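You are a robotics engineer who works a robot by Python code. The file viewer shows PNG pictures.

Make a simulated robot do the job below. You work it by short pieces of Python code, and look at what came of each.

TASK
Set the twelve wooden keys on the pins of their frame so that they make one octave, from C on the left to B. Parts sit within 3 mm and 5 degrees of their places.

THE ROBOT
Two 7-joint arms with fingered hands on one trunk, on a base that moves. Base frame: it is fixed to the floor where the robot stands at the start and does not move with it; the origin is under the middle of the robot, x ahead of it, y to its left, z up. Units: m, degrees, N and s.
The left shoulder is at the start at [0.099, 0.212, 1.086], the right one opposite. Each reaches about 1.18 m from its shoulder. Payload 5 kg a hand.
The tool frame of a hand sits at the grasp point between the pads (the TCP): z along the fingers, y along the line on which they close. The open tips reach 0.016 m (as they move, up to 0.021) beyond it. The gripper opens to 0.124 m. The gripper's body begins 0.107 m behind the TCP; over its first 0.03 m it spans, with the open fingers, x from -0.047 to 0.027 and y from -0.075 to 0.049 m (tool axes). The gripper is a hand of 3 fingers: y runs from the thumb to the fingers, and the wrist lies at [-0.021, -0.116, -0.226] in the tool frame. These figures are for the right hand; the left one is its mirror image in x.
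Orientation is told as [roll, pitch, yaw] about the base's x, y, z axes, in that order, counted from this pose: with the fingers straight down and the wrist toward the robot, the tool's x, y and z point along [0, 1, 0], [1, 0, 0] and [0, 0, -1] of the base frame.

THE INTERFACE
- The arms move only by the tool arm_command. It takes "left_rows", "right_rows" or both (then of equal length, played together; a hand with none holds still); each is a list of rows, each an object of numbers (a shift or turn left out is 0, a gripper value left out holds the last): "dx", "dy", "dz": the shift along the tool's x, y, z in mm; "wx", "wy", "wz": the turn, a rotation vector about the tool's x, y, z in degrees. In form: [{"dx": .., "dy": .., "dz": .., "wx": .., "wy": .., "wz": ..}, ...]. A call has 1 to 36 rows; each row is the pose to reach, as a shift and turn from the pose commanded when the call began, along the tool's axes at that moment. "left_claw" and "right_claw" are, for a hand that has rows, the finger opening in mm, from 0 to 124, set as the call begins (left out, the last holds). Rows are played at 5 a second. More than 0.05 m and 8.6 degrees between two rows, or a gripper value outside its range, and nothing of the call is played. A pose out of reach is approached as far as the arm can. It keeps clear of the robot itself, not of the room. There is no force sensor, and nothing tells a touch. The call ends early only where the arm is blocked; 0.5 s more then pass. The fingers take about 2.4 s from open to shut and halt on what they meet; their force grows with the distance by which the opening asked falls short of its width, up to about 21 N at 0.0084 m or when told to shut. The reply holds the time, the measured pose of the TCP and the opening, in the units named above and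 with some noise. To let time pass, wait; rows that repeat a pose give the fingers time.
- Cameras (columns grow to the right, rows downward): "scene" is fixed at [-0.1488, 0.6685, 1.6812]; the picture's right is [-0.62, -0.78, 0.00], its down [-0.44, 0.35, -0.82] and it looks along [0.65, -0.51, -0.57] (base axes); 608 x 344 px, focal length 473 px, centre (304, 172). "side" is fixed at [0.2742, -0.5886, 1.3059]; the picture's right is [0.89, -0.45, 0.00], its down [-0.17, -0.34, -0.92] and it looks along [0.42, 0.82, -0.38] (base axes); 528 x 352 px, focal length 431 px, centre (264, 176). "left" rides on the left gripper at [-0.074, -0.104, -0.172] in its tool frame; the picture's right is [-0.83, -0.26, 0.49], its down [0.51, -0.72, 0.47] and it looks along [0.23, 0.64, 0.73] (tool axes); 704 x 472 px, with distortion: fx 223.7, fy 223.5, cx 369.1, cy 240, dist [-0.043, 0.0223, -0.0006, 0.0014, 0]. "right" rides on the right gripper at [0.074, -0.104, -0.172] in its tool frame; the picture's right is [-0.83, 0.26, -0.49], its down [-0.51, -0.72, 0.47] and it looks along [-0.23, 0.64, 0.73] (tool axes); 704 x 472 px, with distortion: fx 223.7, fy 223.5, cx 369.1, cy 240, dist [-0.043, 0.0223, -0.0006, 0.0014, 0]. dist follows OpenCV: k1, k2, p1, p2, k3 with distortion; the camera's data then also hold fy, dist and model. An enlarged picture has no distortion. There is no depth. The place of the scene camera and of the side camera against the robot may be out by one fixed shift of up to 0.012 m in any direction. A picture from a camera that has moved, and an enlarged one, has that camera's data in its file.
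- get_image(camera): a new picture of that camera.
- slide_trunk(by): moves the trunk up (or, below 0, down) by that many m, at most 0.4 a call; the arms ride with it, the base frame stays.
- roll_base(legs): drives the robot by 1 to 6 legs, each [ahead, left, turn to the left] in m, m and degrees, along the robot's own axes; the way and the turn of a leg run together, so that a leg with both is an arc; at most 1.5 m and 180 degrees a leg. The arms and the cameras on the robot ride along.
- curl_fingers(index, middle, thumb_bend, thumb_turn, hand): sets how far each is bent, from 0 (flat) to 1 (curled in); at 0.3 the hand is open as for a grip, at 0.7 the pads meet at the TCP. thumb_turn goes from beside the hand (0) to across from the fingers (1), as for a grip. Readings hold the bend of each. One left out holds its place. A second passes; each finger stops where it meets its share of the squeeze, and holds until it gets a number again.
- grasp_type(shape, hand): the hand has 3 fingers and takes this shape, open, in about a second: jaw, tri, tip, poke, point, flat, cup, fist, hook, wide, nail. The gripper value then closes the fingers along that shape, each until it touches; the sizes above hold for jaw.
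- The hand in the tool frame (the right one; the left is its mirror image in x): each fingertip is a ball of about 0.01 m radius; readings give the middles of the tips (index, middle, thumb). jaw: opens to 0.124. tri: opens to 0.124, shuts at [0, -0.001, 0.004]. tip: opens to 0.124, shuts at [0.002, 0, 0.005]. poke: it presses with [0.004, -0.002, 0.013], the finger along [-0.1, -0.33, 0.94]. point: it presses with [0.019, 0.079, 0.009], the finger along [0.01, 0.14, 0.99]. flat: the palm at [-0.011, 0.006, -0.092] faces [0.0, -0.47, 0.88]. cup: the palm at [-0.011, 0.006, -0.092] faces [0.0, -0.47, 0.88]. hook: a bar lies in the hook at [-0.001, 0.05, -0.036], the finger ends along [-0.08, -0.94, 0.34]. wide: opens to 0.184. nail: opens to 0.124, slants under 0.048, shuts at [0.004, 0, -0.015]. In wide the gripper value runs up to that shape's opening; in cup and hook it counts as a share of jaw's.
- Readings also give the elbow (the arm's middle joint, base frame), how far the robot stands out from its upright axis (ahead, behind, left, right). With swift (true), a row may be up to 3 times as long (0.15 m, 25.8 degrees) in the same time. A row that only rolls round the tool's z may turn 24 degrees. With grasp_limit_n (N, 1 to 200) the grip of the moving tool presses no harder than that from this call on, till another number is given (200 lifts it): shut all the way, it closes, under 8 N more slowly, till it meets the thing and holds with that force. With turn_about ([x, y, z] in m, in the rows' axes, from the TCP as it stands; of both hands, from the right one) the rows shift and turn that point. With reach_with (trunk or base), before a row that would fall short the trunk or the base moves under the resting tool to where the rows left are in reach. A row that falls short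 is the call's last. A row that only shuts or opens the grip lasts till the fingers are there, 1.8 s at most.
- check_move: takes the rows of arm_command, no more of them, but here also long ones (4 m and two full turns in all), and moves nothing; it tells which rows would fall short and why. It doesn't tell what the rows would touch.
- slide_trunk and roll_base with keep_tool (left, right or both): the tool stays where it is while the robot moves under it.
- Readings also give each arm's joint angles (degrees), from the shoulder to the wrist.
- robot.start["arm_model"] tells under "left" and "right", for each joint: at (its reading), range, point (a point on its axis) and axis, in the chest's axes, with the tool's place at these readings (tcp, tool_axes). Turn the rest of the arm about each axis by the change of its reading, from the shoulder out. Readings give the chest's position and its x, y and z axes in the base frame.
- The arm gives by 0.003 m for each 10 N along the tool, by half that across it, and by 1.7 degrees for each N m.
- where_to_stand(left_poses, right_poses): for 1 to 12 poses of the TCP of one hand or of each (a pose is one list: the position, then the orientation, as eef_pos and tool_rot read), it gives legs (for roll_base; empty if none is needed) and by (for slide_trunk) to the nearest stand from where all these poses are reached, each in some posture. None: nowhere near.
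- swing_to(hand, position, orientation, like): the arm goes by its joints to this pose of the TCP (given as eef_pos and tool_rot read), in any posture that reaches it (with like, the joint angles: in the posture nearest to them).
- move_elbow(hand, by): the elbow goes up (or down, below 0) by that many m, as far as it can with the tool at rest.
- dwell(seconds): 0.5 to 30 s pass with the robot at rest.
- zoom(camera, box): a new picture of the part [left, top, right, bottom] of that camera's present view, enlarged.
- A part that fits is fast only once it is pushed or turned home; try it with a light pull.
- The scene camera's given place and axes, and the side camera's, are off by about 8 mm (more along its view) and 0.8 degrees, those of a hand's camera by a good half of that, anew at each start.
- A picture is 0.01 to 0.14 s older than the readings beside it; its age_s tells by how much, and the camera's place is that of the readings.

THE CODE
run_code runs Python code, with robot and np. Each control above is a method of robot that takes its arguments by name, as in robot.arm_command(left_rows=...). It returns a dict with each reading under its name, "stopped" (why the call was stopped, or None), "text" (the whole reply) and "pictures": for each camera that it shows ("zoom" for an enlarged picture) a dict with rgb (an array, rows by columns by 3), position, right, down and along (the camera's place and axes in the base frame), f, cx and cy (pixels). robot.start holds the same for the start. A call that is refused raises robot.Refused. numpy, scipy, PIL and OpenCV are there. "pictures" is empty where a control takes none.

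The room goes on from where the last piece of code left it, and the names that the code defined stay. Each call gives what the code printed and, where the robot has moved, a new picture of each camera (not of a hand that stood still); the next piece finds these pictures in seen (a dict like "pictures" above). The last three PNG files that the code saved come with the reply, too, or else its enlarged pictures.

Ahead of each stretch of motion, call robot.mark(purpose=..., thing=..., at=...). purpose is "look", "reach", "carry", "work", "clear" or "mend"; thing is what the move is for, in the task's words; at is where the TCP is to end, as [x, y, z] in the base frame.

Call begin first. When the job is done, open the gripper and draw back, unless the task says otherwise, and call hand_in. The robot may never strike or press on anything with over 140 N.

Request:
begin()

```text
The code runs in /workdir/runs/start0.
time_s: 0.0
left_eef_pos: [0.7007, 0.3259, 1.2084]
left_tool_rot: [0.0, 0.0, -0.1]
left_gripper_width: 0.1239
left_shape: jaw
left_bend: [0.3, 0.3, 0.3, 0.97]
left_fingertips: [[-0.0091, 0.0709, 0.0044], [0.0158, 0.0711, 0.0053], [-0.0005, -0.072, 0.0022]]
left_joint angles: [121.3, 50.7, -34.4, 105.8, 69.4, -115.2, 37.9]
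left_elbow: [0.4166, 0.5697, 1.0904]
right_eef_pos: [0.6633, -0.1855, 1.1196]
right_tool_rot: [0.0, -0.1, 0.0]
right_gripper_width: 0.1236
right_shape: jaw
right_bend: [0.3, 0.3, 0.3, 0.97]
right_fingertips: [[0.0089, 0.0702, 0.0037], [-0.0163, 0.0721, 0.0054], [0.0003, -0.0718, 0.0025]]
right_joint angles: [119.6, 46.3, -44.6, 120.8, -110.7, 112.7, -121.5]
right_elbow: [0.4485, -0.5377, 1.0724]
trunk travel left (down, up): [-0.275, 0.288]
robot x, y, heading: [0.0037, 0.0035, 0.2]
stands out: [0.796, 0.297, 0.666, 0.633]
chest position: [0.0817, -0.0, 1.097]
chest axes: [[0.8074, 0.0, -0.59], [0.0, 1.0, 0.0], [0.59, 0.0, 0.8074]]
at 0 s; pictures: scene, right, left, side
```

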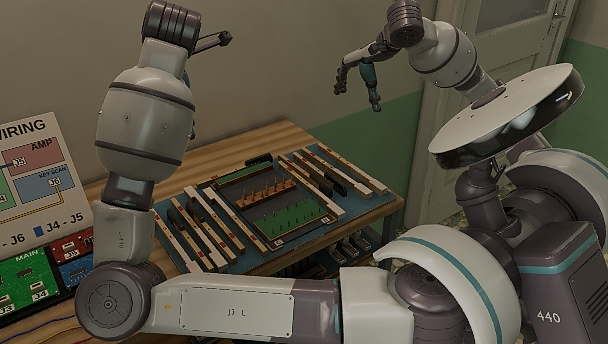

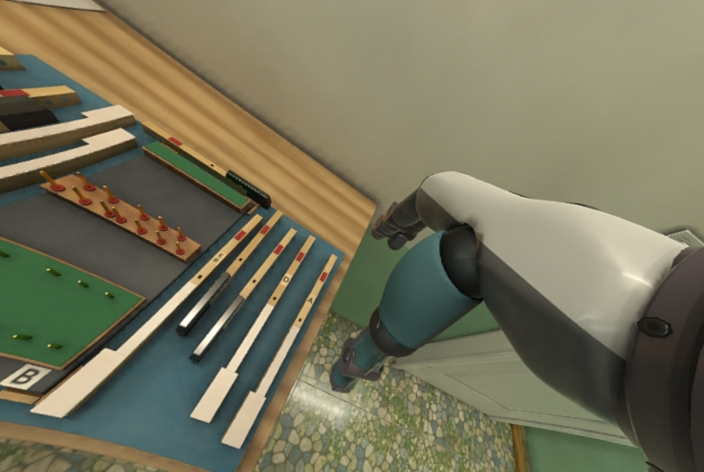

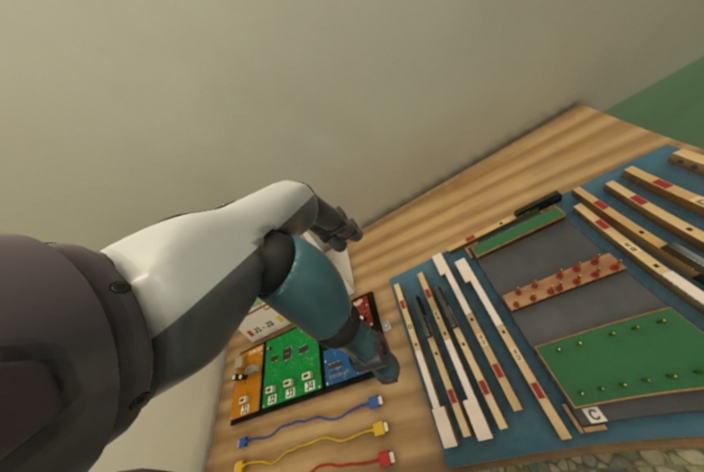

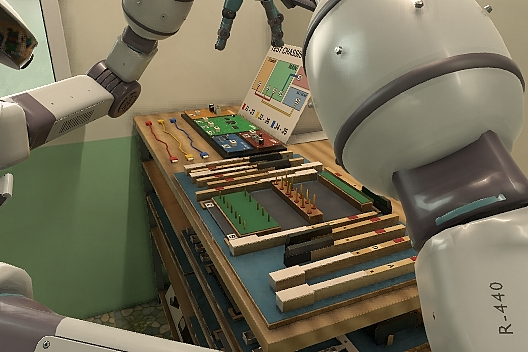

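```python
import numpy as np, cv2, pickle
from PIL import Image
print(robot.start.keys())
for k,v in robot.start['pictures'].items():
    print(k,{a:(b if a!='rgb' else b.shape) for a,b in v.items()})
print(robot.start['arm_model'])
z=robot.zoom(camera='scene',box=[150,130,410,290])
print({a:(b if a!='rgb' else b.shape) for a,b in z['pictures']['zoom'].items()})
z=robot.zoom(camera='side',box=[160,140,430,330])
z=robot.zoom(camera='right',box=[0,50,360,470])
```

```text
dict_keys(['stopped', 'text', 'time_s', 'left_eef_pos', 'left_tool_rot', 'left_gripper_width', 'left_shape', 'left_bend', 'left_fingertips', 'left_joint angles', 'left_elbow', 'right_eef_pos', 'right_tool_rot', 'right_gripper_width', 'right_shape', 'right_bend', 'right_fingertips', 'right_joint angles', 'right_elbow', 'trunk travel left (down, up)', 'robot x, y, heading', 'stands out', 'chest position', 'chest axes', 'pictures', 'arm_model'])
scene {'position': array([-0.1488,  0.6685,  1.6812]), 'right': array([-0.6228, -0.7824,  0.    ]), 'down': array([-0.4427,  0.3524, -0.8245]), 'along': array([ 0.6451, -0.5135, -0.5659]), 'f': 472.6, 'cx': 304.0, 'cy': 172.0, 'age_s': 0.041, 'rgb': (344, 608, 3)}
right {'position': array([ 0.5578, -0.1112,  1.2932]), 'right': array([ 0.2609, -0.8301,  0.4928]), 'down': array([-0.7211, -0.507 , -0.4722]), 'along': array([ 0.6418, -0.2323, -0.7309]), 'f': 223.7, 'cx': 369.1, 'cy': 240.0, 'fy': 223.5, 'dist': array([-0.043 ,  0.0223, -0.0006,  0.0014,  0.    ]), 'model': 'radial', 'age_s': 0.025, 'rgb': (472, 704, 3)}
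left {'position': array([0.5968, 0.2528, 1.3811]), 'right': array([-0.2611, -0.8312, -0.4909]), 'down': array([-0.7221,  0.5057, -0.4721]), 'along': array([ 0.6407,  0.2313, -0.7322]), 'f': 223.7, 'cx': 369.1, 'cy': 240.0, 'fy': 223.5, 'dist': array([-0.043 ,  0.0223, -0.0006,  0.0014,  0.    ]), 'model': 'radial', 'age_s': 0.035, 'rgb': (472, 704, 3)}
side {'position': array([ 0.2742, -0.5886,  1.3059]), 'right': array([ 0.8911, -0.4539,  0.    ]), 'down': array([-0.1733, -0.3403, -0.9242]), 'along': array([ 0.4194,  0.8235, -0.3819]), 'f': 430.7, 'cx': 264.0, 'cy': 176.0, 'age_s': 0.044, 'rgb': (352, 528, 3)}
{'left': {'at': [121.3, 50.69, -34.44, 105.81, 69.38, -115.17, 37.87], 'range': [[-66.0, 170.0], [-23.0, 147.0], [-147.0, 147.0], [2.0, 144.0], [-164.0, 164.0], [-115.0, 115.0], [-172.0, 172.0]], 'point': [[0.02, 0.1279, 0.0], [0.02, 0.2117, 0.0], [0.0977, 0.3228, 0.0472], [0.277, 0.569, 0.1909], [0.2669, 0.5137, 0.3255], [0.2069, 0.3469, 0.5678], [0.2595, 0.3469, 0.5519]], 'axis': [[0.0, -1.0, 0.0], [-0.5195, 0.0, 0.8545], [-0.5414, -0.7737, -0.3291], [0.839, -0.5225, -0.1517], [0.2, 0.5555, -0.8071], [-0.1781, -0.7894, -0.5875], [-0.9571, 0.0002, 0.2899]], 'slides': [False, False, False, False, False, False, False], 'tcp': [0.4334, 0.3255, 0.454], 'tool_axes': [[0.0002, 1.0, -0.0001], [0.8075, -0.0001, 0.5899], [0.5899, -0.0002, -0.8075]]}, 'right': {'at': [119.56, 46.31, -44.59, 120.8, -110.65, 112.69, -121.5], 'range': [[-66.0, 170.0], [-23.0, 147.0], [-147.0, 147.0], [2.0, 144.0], [-164.0, 164.0], [-115.0, 115.0], [-172.0, 172.0]], 'point': [[0.02, -0.128, 0.0], [0.02, -0.2117, 0.0], [0.1062, -0.3155, 0.0489], [0.3107, -0.5402, 0.1943], [0.2984, -0.4424, 0.3017], [0.2292, -0.2062, 0.4737], [0.2819, -0.2062, 0.4578]], 'axis': [[0.0, -1.0, 0.0], [0.4933, 0.0, -0.8698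], [0.6009, -0.7231, 0.3408], [-0.7942, -0.492, 0.3566], [-0.2302, 0.7867, 0.5728], [-0.2461, 0.5224, -0.8164], [0.9574, -0.0001, -0.2887]], 'slides': [False, False, False, False, False, False, False], 'tcp': [0.4559, -0.1849, 0.3602], 'tool_axes': [[0.0001, 1.0, -0.0002], [0.8067, 0.0, 0.5909], [0.5909, -0.0002, -0.8067]]}}
{'position': array([-0.1488,  0.6685,  1.6812]), 'right': array([-0.6228, -0.7824,  0.    ]), 'down': array([-0.4427,  0.3524, -0.8245]), 'along': array([ 0.6451, -0.5135, -0.5659]), 'f': 1016.0, 'cx': 355.6, 'cy': 90.3, 'age_s': 0.041, 'rgb': (344, 608, 3)}
at 0 s; pictures: 002_zoom.png, 003_zoom.png, 004_zoom.png
```

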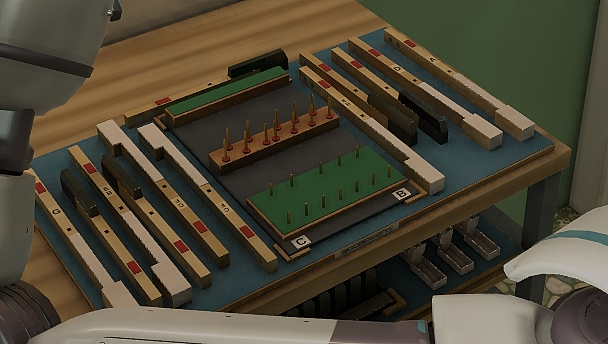

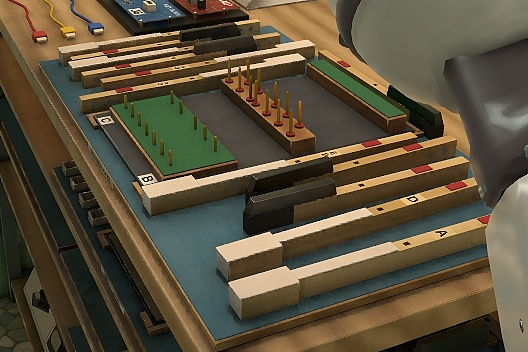

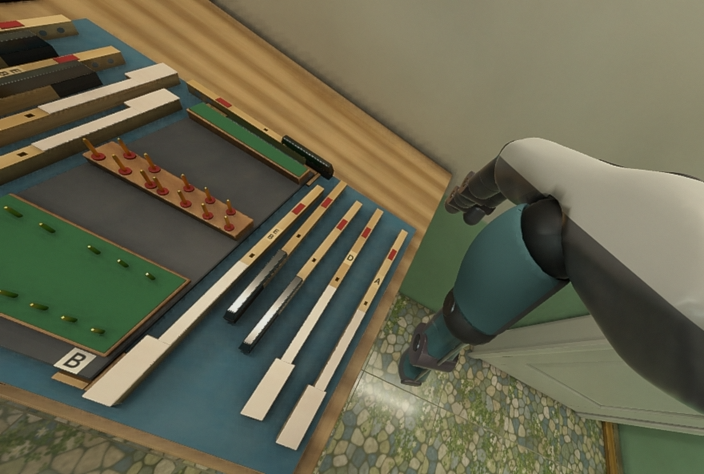

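```python
Z={}
def zoom(cam,box,name=None):
    z=robot.zoom(camera=cam,box=box)['pictures']['zoom']
    if name: Z[name]=z
    return z
zoom('left',[380,220,600,470],'l0')
zoom('left',[440,130,704,440],'l1')
zoom('scene',[155,180,275,280],'s0')
S0=robot.start['pictures']
```

```text
at 0 s; pictures: 005_zoom.png, 006_zoom.png, 007_zoom.png
```

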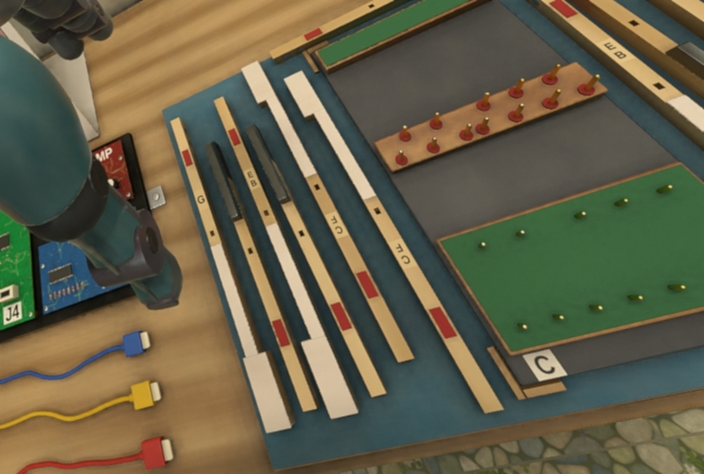

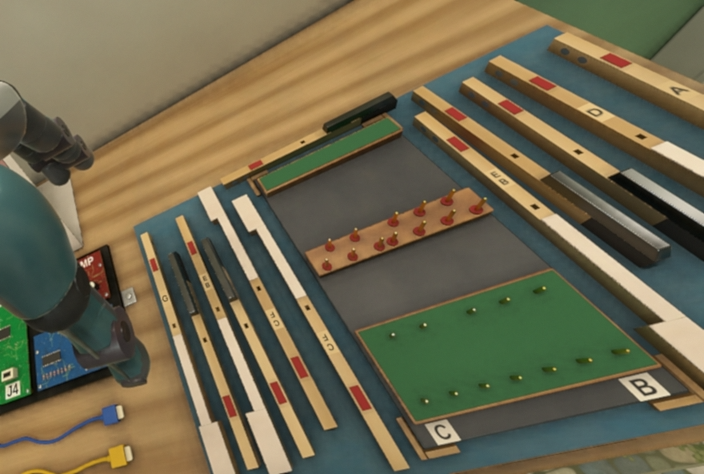

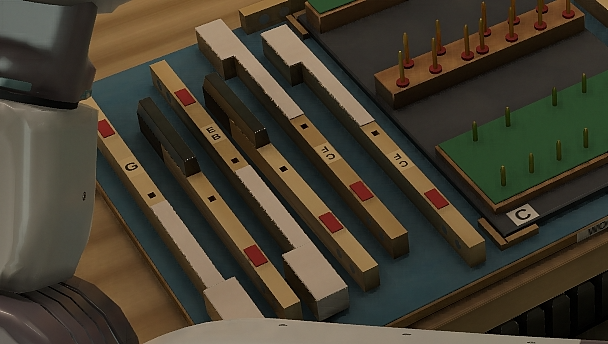

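```python
zoom('scene',[205,150,345,255],'s1')
zoom('scene',[270,135,400,230],'s2')
zoom('right',[150,190,350,460],'r1')
```

```text
at 0 s; pictures: 008_zoom.png, 009_zoom.png, 010_zoom.png
```

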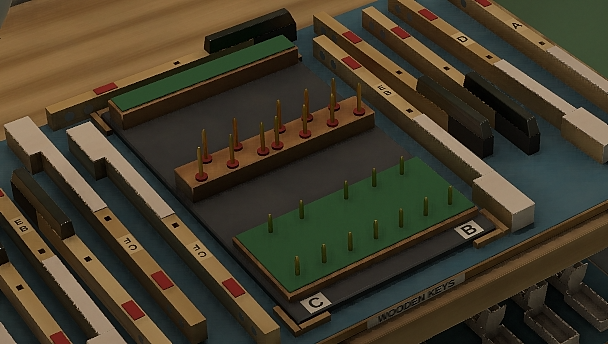

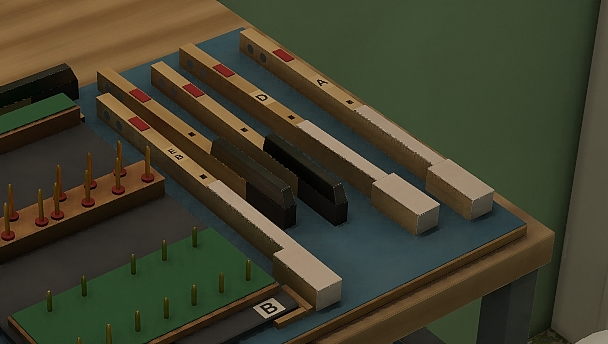

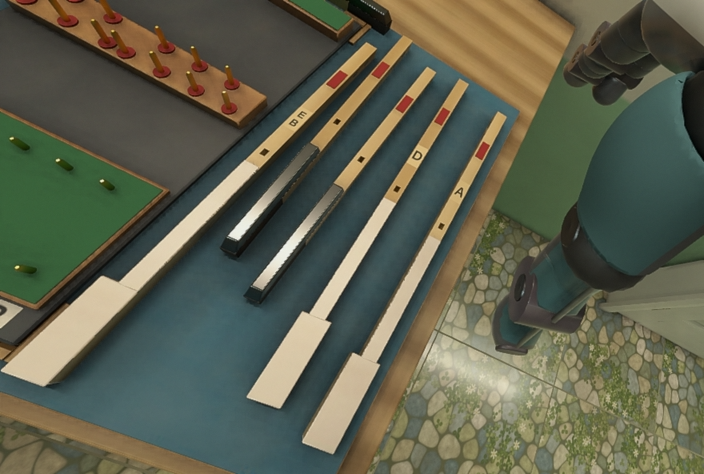

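```python
for k,v in Z.items():
    print(k,{a:(b if a!='rgb' else b.shape) for a,b in v.items()})
def Rcam(p): return np.array([p['right'],p['down'],p['along']],float)
def ray(p,u,v):
    if 'dist' in p and p.get('dist') is not None:
        K=np.array([[p['f'],0,p['cx']],[0,p.get('fy',p['f']),p['cy']],[0,0,1]])
        xy=cv2.undistortPoints(np.array([[[u,v]]],float),K,np.array(p['dist']))[0,0]
    else: xy=np.array([(u-p['cx'])/p['f'],(v-p['cy'])/p.get('fy',p['f'])])
    d=Rcam(p).T@np.array([xy[0],xy[1],1.]); return np.array(p['position']),d/np.linalg.norm(d)
def proj(p,X):
    X=np.atleast_2d(np.array(X,float)); c=(X-p['position'])@Rcam(p).T
    x=c[:,0]/c[:,2]; y=c[:,1]/c[:,2]
    if 'dist' in p and p.get('dist') is not None:
        k1,k2,p1,p2,k3=p['dist']; r2=x*x+y*y; rad=1+k1*r2+k2*r2*r2+k3*r2**3
        x,y=x*rad+2*p1*x*y+p2*(r2+2*x*x), y*rad+p1*(r2+2*y*y)+2*p2*x*y
    return np.stack([p['f']*x+p['cx'],p.get('fy',p['f'])*y+p['cy']],1)
def tri(obs):
    A=np.zeros((3,3));b=np.zeros(3);rs=[]
    for p,u,v in obs:
        o,d=ray(p,u,v);M=np.eye(3)-np.outer(d,d);A+=M;b+=M@o;rs.append((o,M))
    X=np.linalg.solve(A,b); return X,[round(float(np.linalg.norm(M@(X-o)))*1000,1) for o,M in rs]
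def onz(p,u,v,z):
    o,d=ray(p,u,v); return o+d*(z-o[2])/d[2]
print(tri([(Z['s2'],204,177),(Z['r1'],264,152),(Z['l1'],535,207)]))
print(tri([(Z['s2'],349,102),(Z['r1'],441,226)]))
print(tri([(Z['s0'],152,196),(Z['l0'],212,233)]))
print(tri([(Z['s0'],376,133),(Z['l0'],377,210)]))
print(tri([(Z['s1'],316,303),(Z['l0'],544,365)]))
print(tri([(Z['s1'],469,232),(Z['l1'],645,387)]))
```

```text
l0 {'position': array([0.5968, 0.2528, 1.3811]), 'right': array([-0.2611, -0.8312, -0.4909]), 'down': array([-0.7221,  0.5057, -0.4721]), 'along': array([ 0.6407,  0.2313, -0.7322]), 'f': 414.4, 'cx': 124.6, 'cy': 37.4, 'age_s': 0.035, 'rgb': (474, 704, 3)}
l1 {'position': array([0.5968, 0.2528, 1.3811]), 'right': array([-0.2611, -0.8312, -0.4909]), 'down': array([-0.7221,  0.5057, -0.4721]), 'along': array([ 0.6407,  0.2313, -0.7322]), 'f': 334.7, 'cx': 103.3, 'cy': 167.3, 'age_s': 0.035, 'rgb': (474, 704, 3)}
s0 {'position': array([-0.1488,  0.6685,  1.6812]), 'right': array([-0.6228, -0.7824,  0.    ]), 'down': array([-0.4427,  0.3524, -0.8245]), 'along': array([ 0.6451, -0.5135, -0.5659]), 'f': 1625.6, 'cx': 610.2, 'cy': -27.5, 'age_s': 0.041, 'rgb': (344, 608, 3)}
s1 {'position': array([-0.1488,  0.6685,  1.6812]), 'right': array([-0.6228, -0.7824,  0.    ]), 'down': array([-0.4427,  0.3524, -0.8245]), 'along': array([ 0.6451, -0.5135, -0.5659]), 'f': 1548.2, 'cx': 399.0, 'cy': 72.1, 'age_s': 0.041, 'rgb': (344, 608, 3)}
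s2 {'position': array([-0.1488,  0.6685,  1.6812]), 'right': array([-0.6228, -0.7824,  0.    ]), 'down': array([-0.4427,  0.3524, -0.8245]), 'along': array([ 0.6451, -0.5135, -0.5659]), 'f': 1711.2, 'cx': 191.7, 'cy': 134.0, 'age_s': 0.041, 'rgb': (344, 608, 3)}
r1 {'position': array([ 0.5578, -0.1112,  1.2932]), 'right': array([ 0.2609, -0.8301,  0.4928]), 'down': array([-0.7211, -0.507 , -0.4722]), 'along': array([ 0.6418, -0.2323, -0.7309]), 'f': 383.3, 'cx': 560.8, 'cy': 87.4, 'age_s': 0.025, 'rgb': (474, 704, 3)}
(array([ 0.667367  , -0.00287676,  0.91285234]), [8.1, 8.7, 1.8])
(array([ 0.67287854, -0.16108277,  0.91453475]), [9.7, 9.7])
(array([0.70866825, 0.38796629, 0.91056269]), [4.9, 4.9])
(array([0.66743692, 0.23180152, 0.91480963]), [3.9, 3.9])
(array([0.54043419, 0.1932484 , 0.90501936]), [3.2, 3.2])
(array([0.53181847, 0.05394133, 0.90566314]), [3.5, 3.5])
at 0 s; pictures: none, as the robot has not moved
```

```python
import time
SIZE={'scene':(608,344),'side':(528,352),'left':(704,472),'right':(704,472)}
def tiles(cam,box,mag=5.0):
    W,H=SIZE[cam]; w,h=W/mag,H/mag
    x0,y0,x1,y1=box; out=[]
    nx=max(1,int(np.ceil((x1-x0-w)/(w*0.85)))+1); ny=max(1,int(np.ceil((y1-y0-h)/(h*0.85)))+1)
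    for yy in (np.linspace(y0,y1-h,ny) if ny>1 else [(y0+y1-h)/2]):
        for xx in (np.linspace(x0,x1-w,nx) if nx>1 else [(x0+x1-w)/2]):
            xx=min(max(xx,0),W-w); yy=min(max(yy,0),H-h)
            out.append(robot.zoom(camera=cam,box=[int(round(xx)),int(round(yy)),int(round(xx+w)),int(round(yy+h))])['pictures']['zoom'])
    return out
def stitch(ts):
    f=float(np.median([t['f'] for t in ts]))
    ext=np.array([[(-t['cx'])/t['f'],(-t['cy'])/t['f'],(t['rgb'].shape[1]-t['cx'])/t['f'],(t['rgb'].shape[0]-t['cy'])/t['f']] for t in ts])
    x0,y0=ext[:,0].min(),ext[:,1].min(); x1,y1=ext[:,2].max(),ext[:,3].max()
    W,H=int((x1-x0)*f),int((y1-y0)*f); cx,cy=-x0*f,-y0*f
    acc=np.zeros((H,W,3),np.float32); ws=np.zeros((H,W),np.float32)
    for t in ts:
        s=f/t['f']; M=np.array([[s,0,cx-s*t['cx']+0.5*s-0.5],[0,s,cy-s*t['cy']+0.5*s-0.5]])
        h,w=t['rgb'].shape[:2]
        wt=np.minimum.outer(np.minimum(np.arange(h),np.arange(h)[::-1]),np.minimum(np.arange(w),np.arange(w)[::-1])).astype(np.float32)**2+1e-3
        im=cv2.warpAffine(t['rgb'].astype(np.float32),M,(W,H),flags=cv2.INTER_CUBIC,borderMode=cv2.BORDER_REPLICATE); ww=cv2.warpAffine(wt,M,(W,H))
        acc+=im*ww[...,None]; ws+=ww
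    p={k:np.array(ts[0][k]) for k in ['position','right','down','along']}
    p.update(f=f,cx=cx-0.5,cy=cy-0.5,rgb=np.clip(acc/np.maximum(ws,1e-6)[...,None],0,255).astype(np.uint8))
    return p
t0=time.time()
M={}
M['scene0']=stitch(tiles('scene',[150,135,405,280],6))
M['side0']=stitch(tiles('side',[165,145,425,330],6))
M['right0']=stitch(tiles('right',[0,50,350,460],6))
M['left0']=stitch(tiles('left',[385,140,704,470],6))
print(time.time()-t0,{k:(v['rgb'].shape,v['f']) for k,v in M.items()})
def save(im,name): Image.fromarray(im).save(name)
save(M['scene0']['rgb'],'a.png');save(M['side0']['rgb'],'b.png')
save(M['left0']['rgb'],'c.png')
```

```text
79.12657570838928 {'scene0': ((873, 1534, 3), 2844.8), 'side0': ((1103, 1554, 3), 2569.3), 'right0': ((2429, 2026, 3), 1295.4), 'left0': ((1966, 1868, 3), 1303.2)}
at 0 s; pictures: a.png, b.png, c.png
```

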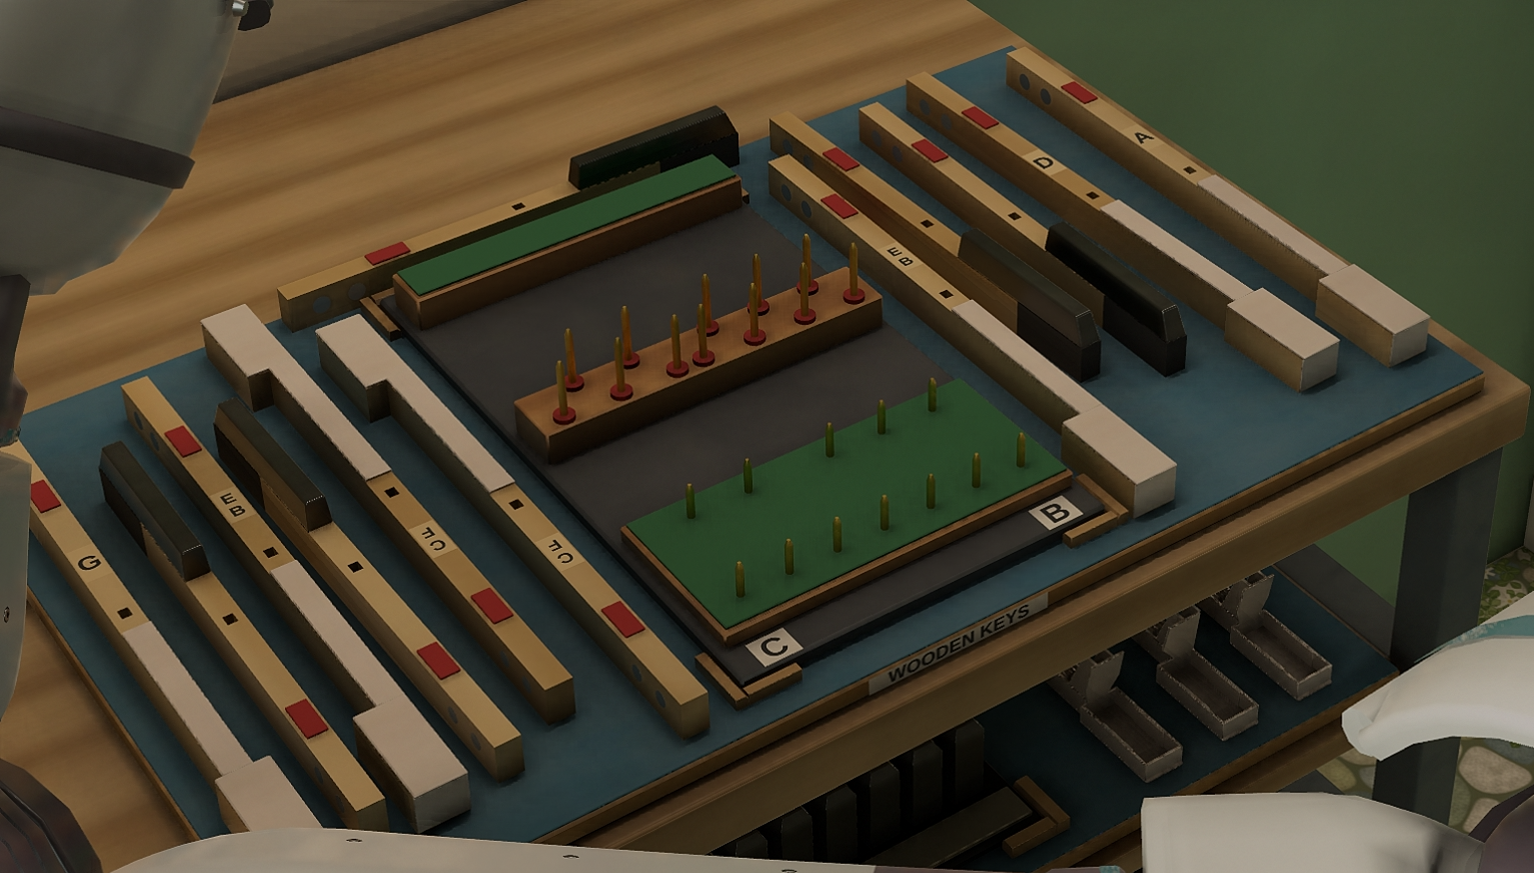

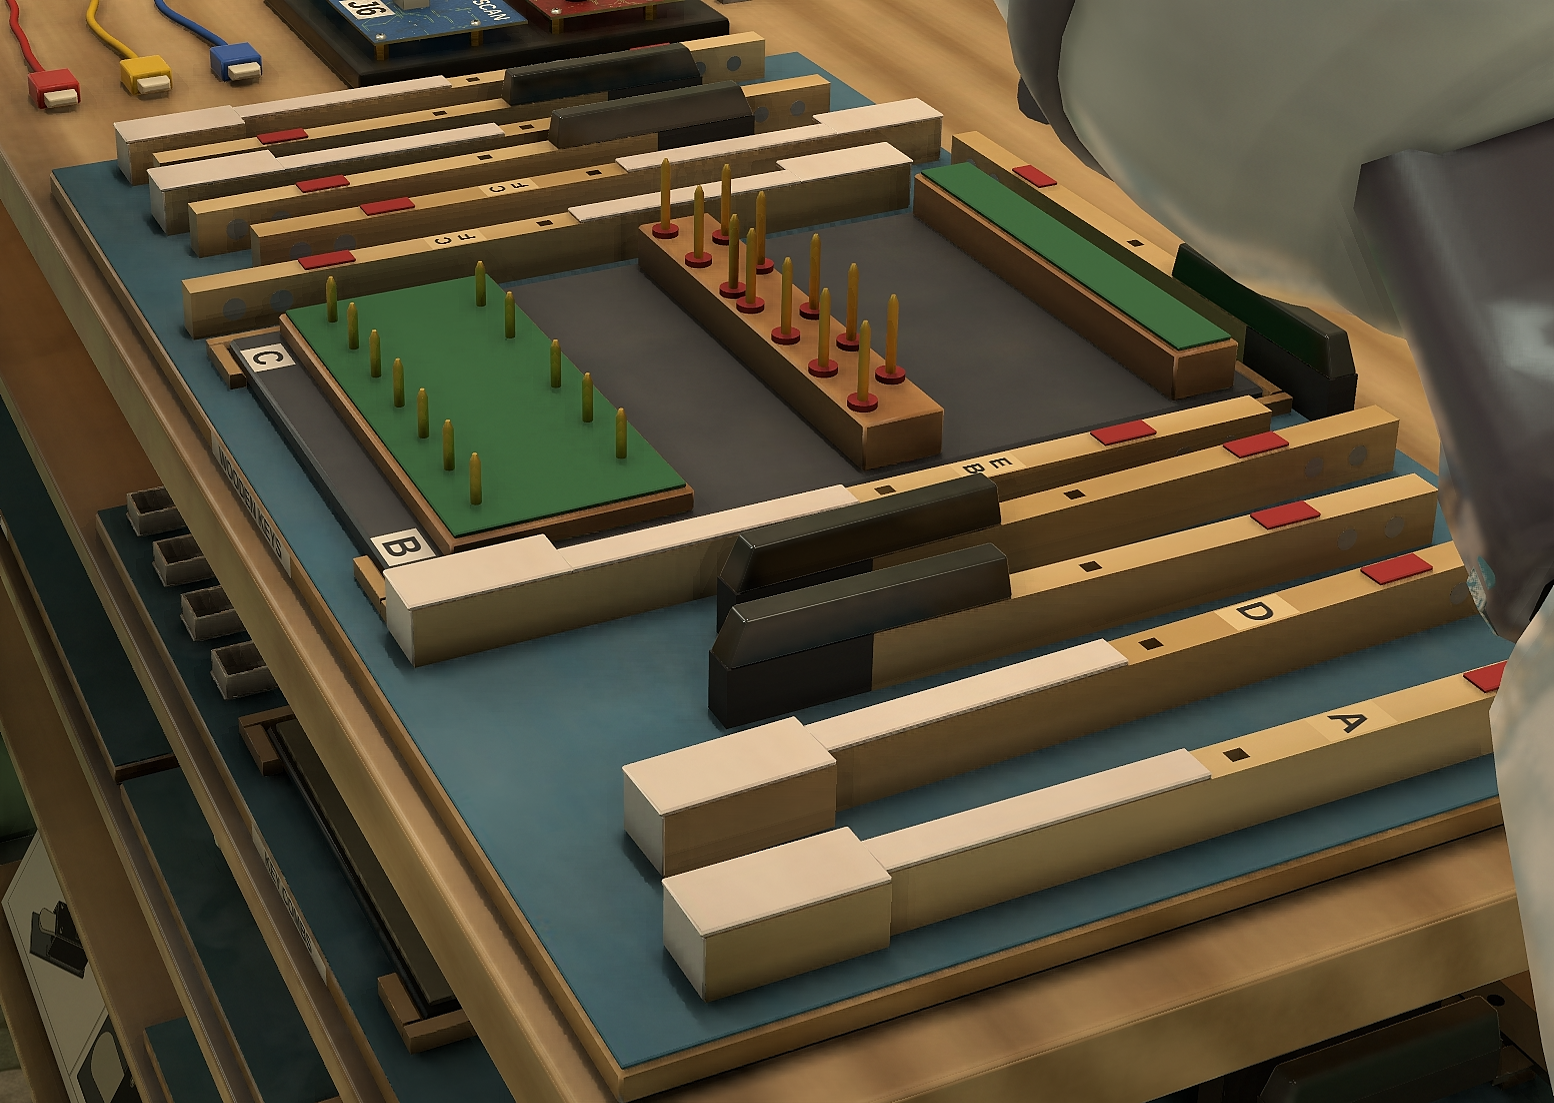

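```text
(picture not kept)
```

```python
pickle.dump(M,open('M0.pkl','wb'))
save(M['right0']['rgb'][:1900],'a.png');save(M['right0']['rgb'][1200:],'b.png')
```

```text
at 0 s; pictures: none, as the robot has not moved
```

View /workdir/runs/start0/a.png

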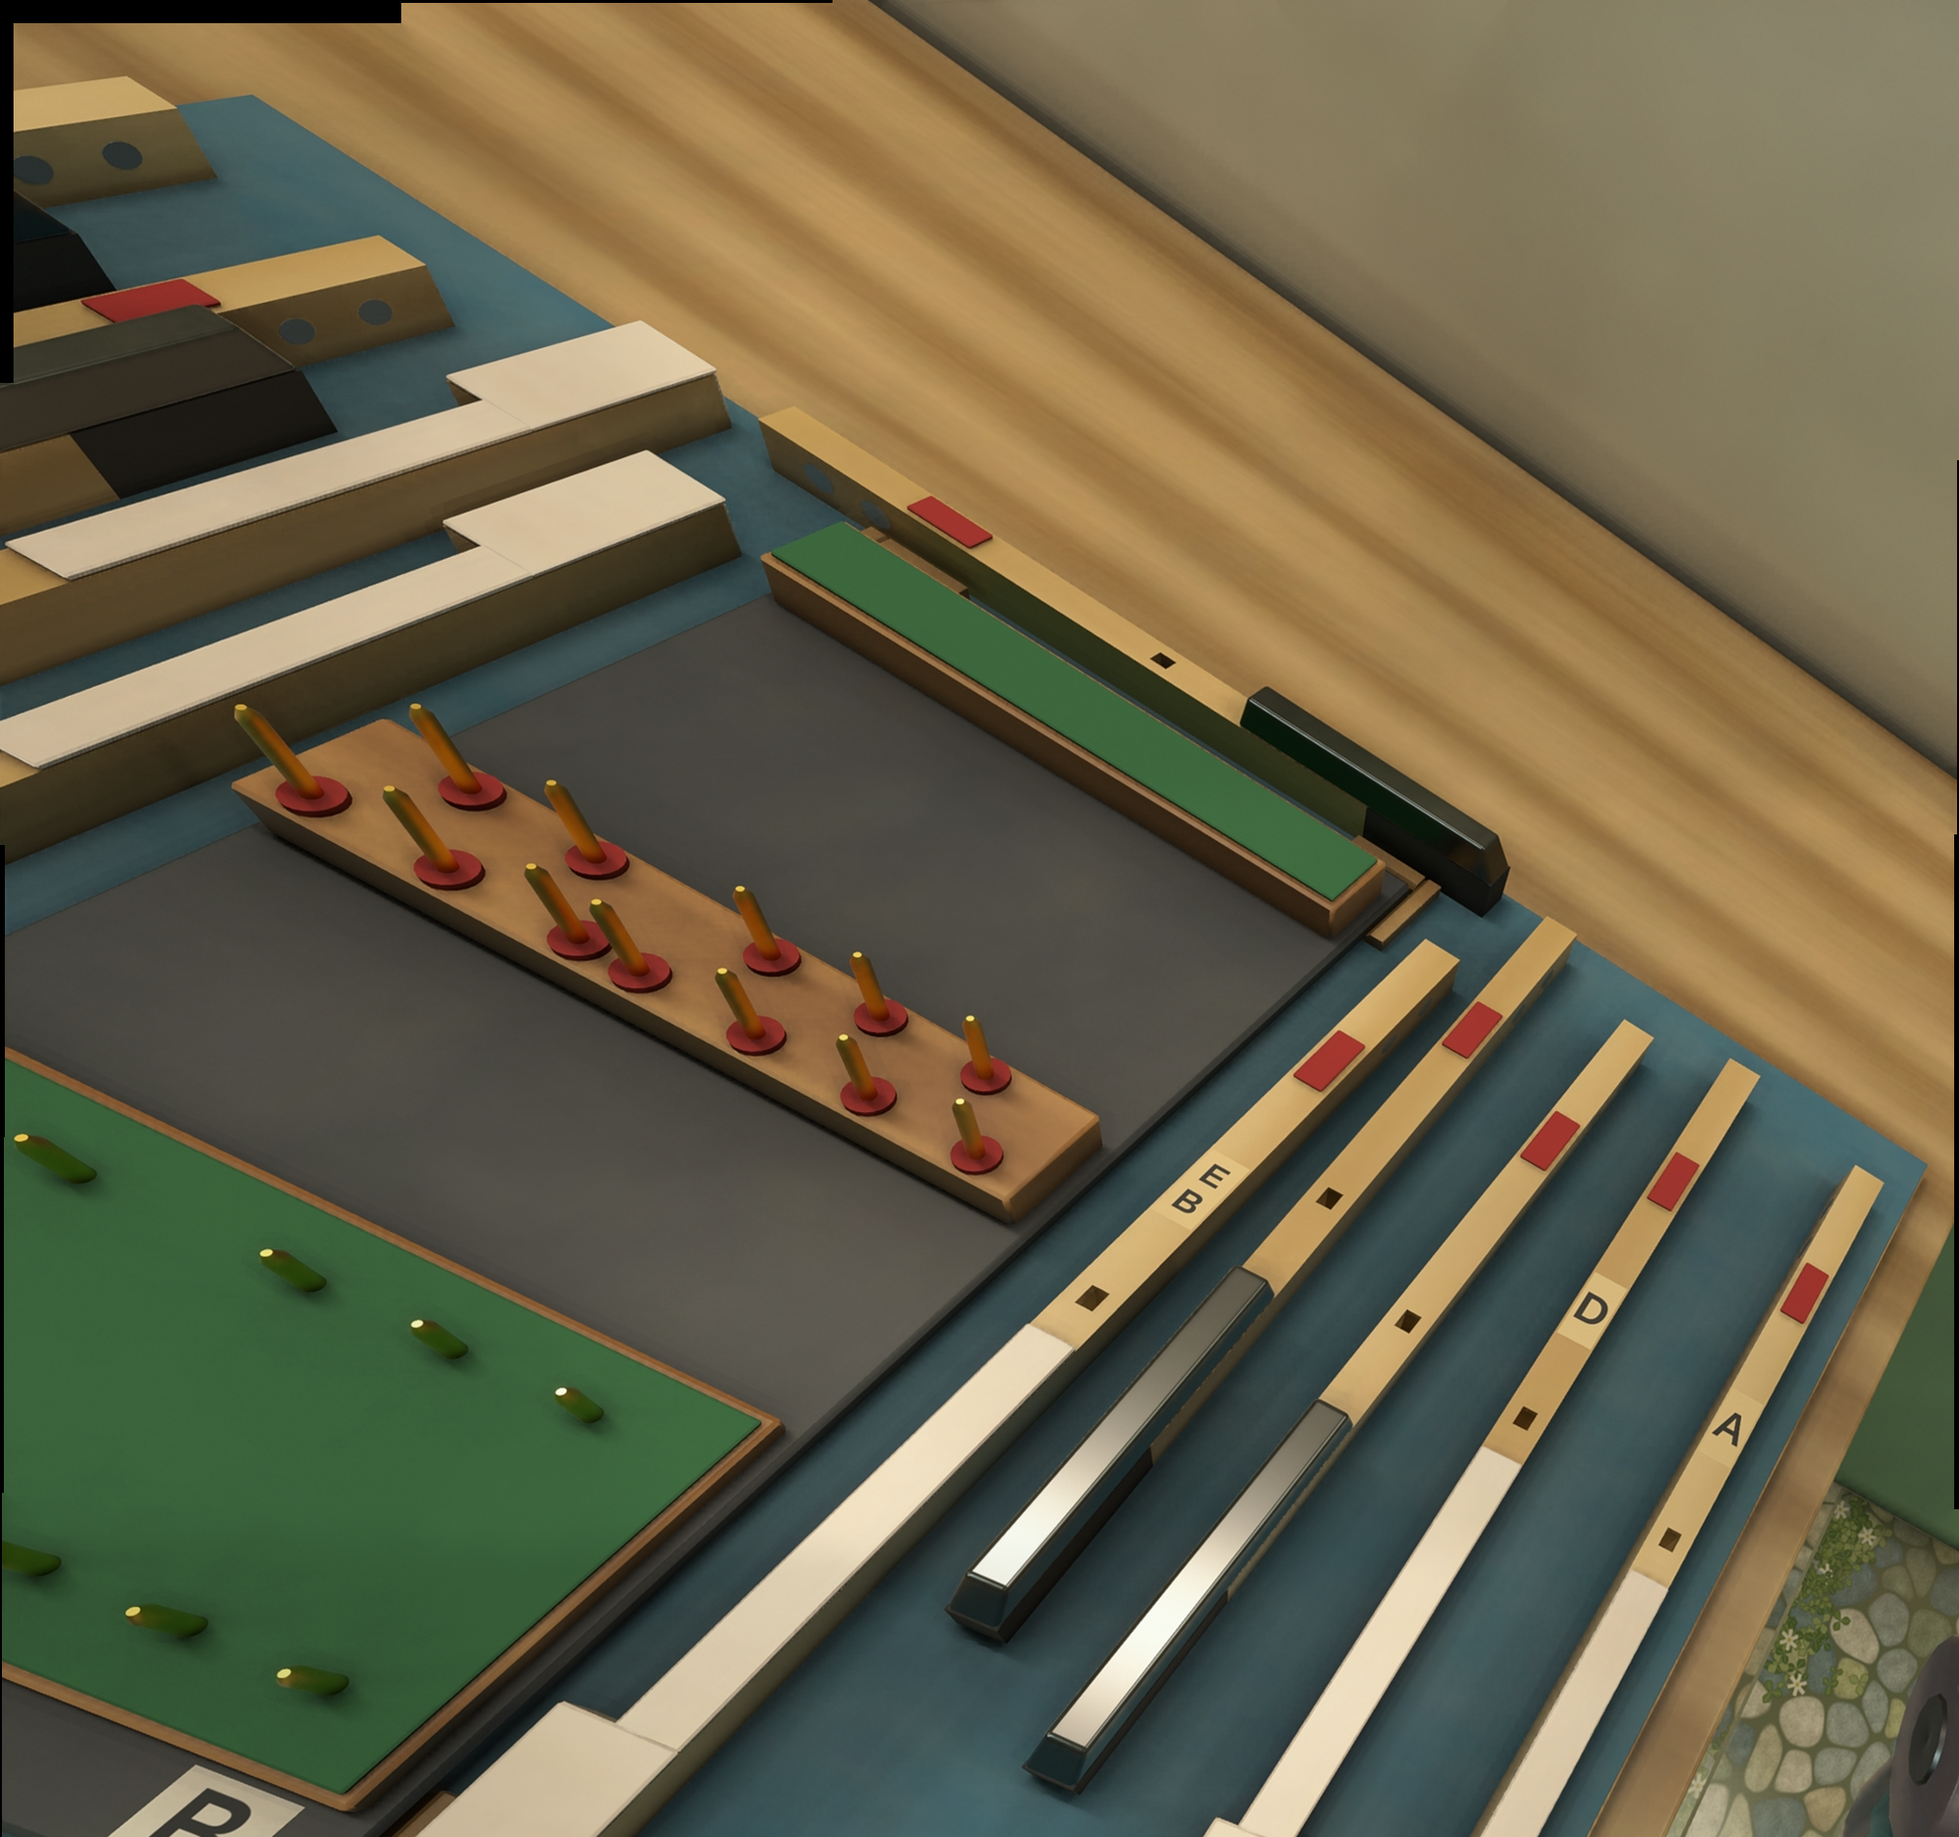

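```python
import os; print(os.getcwd(), [f for f in os.listdir('.') if 'zoom' not in f])
save(M['right0']['rgb'][1200:],'r0b.png')
```

```text
/workdir/runs/start0 ['now.json', '.link', 'M0.pkl', '.new', 'a.png', '.mark', 'c.png', '.shown', 'printed.txt', 'pics', 'b.png']
at 0 s; pictures: none, as the robot has not moved
```

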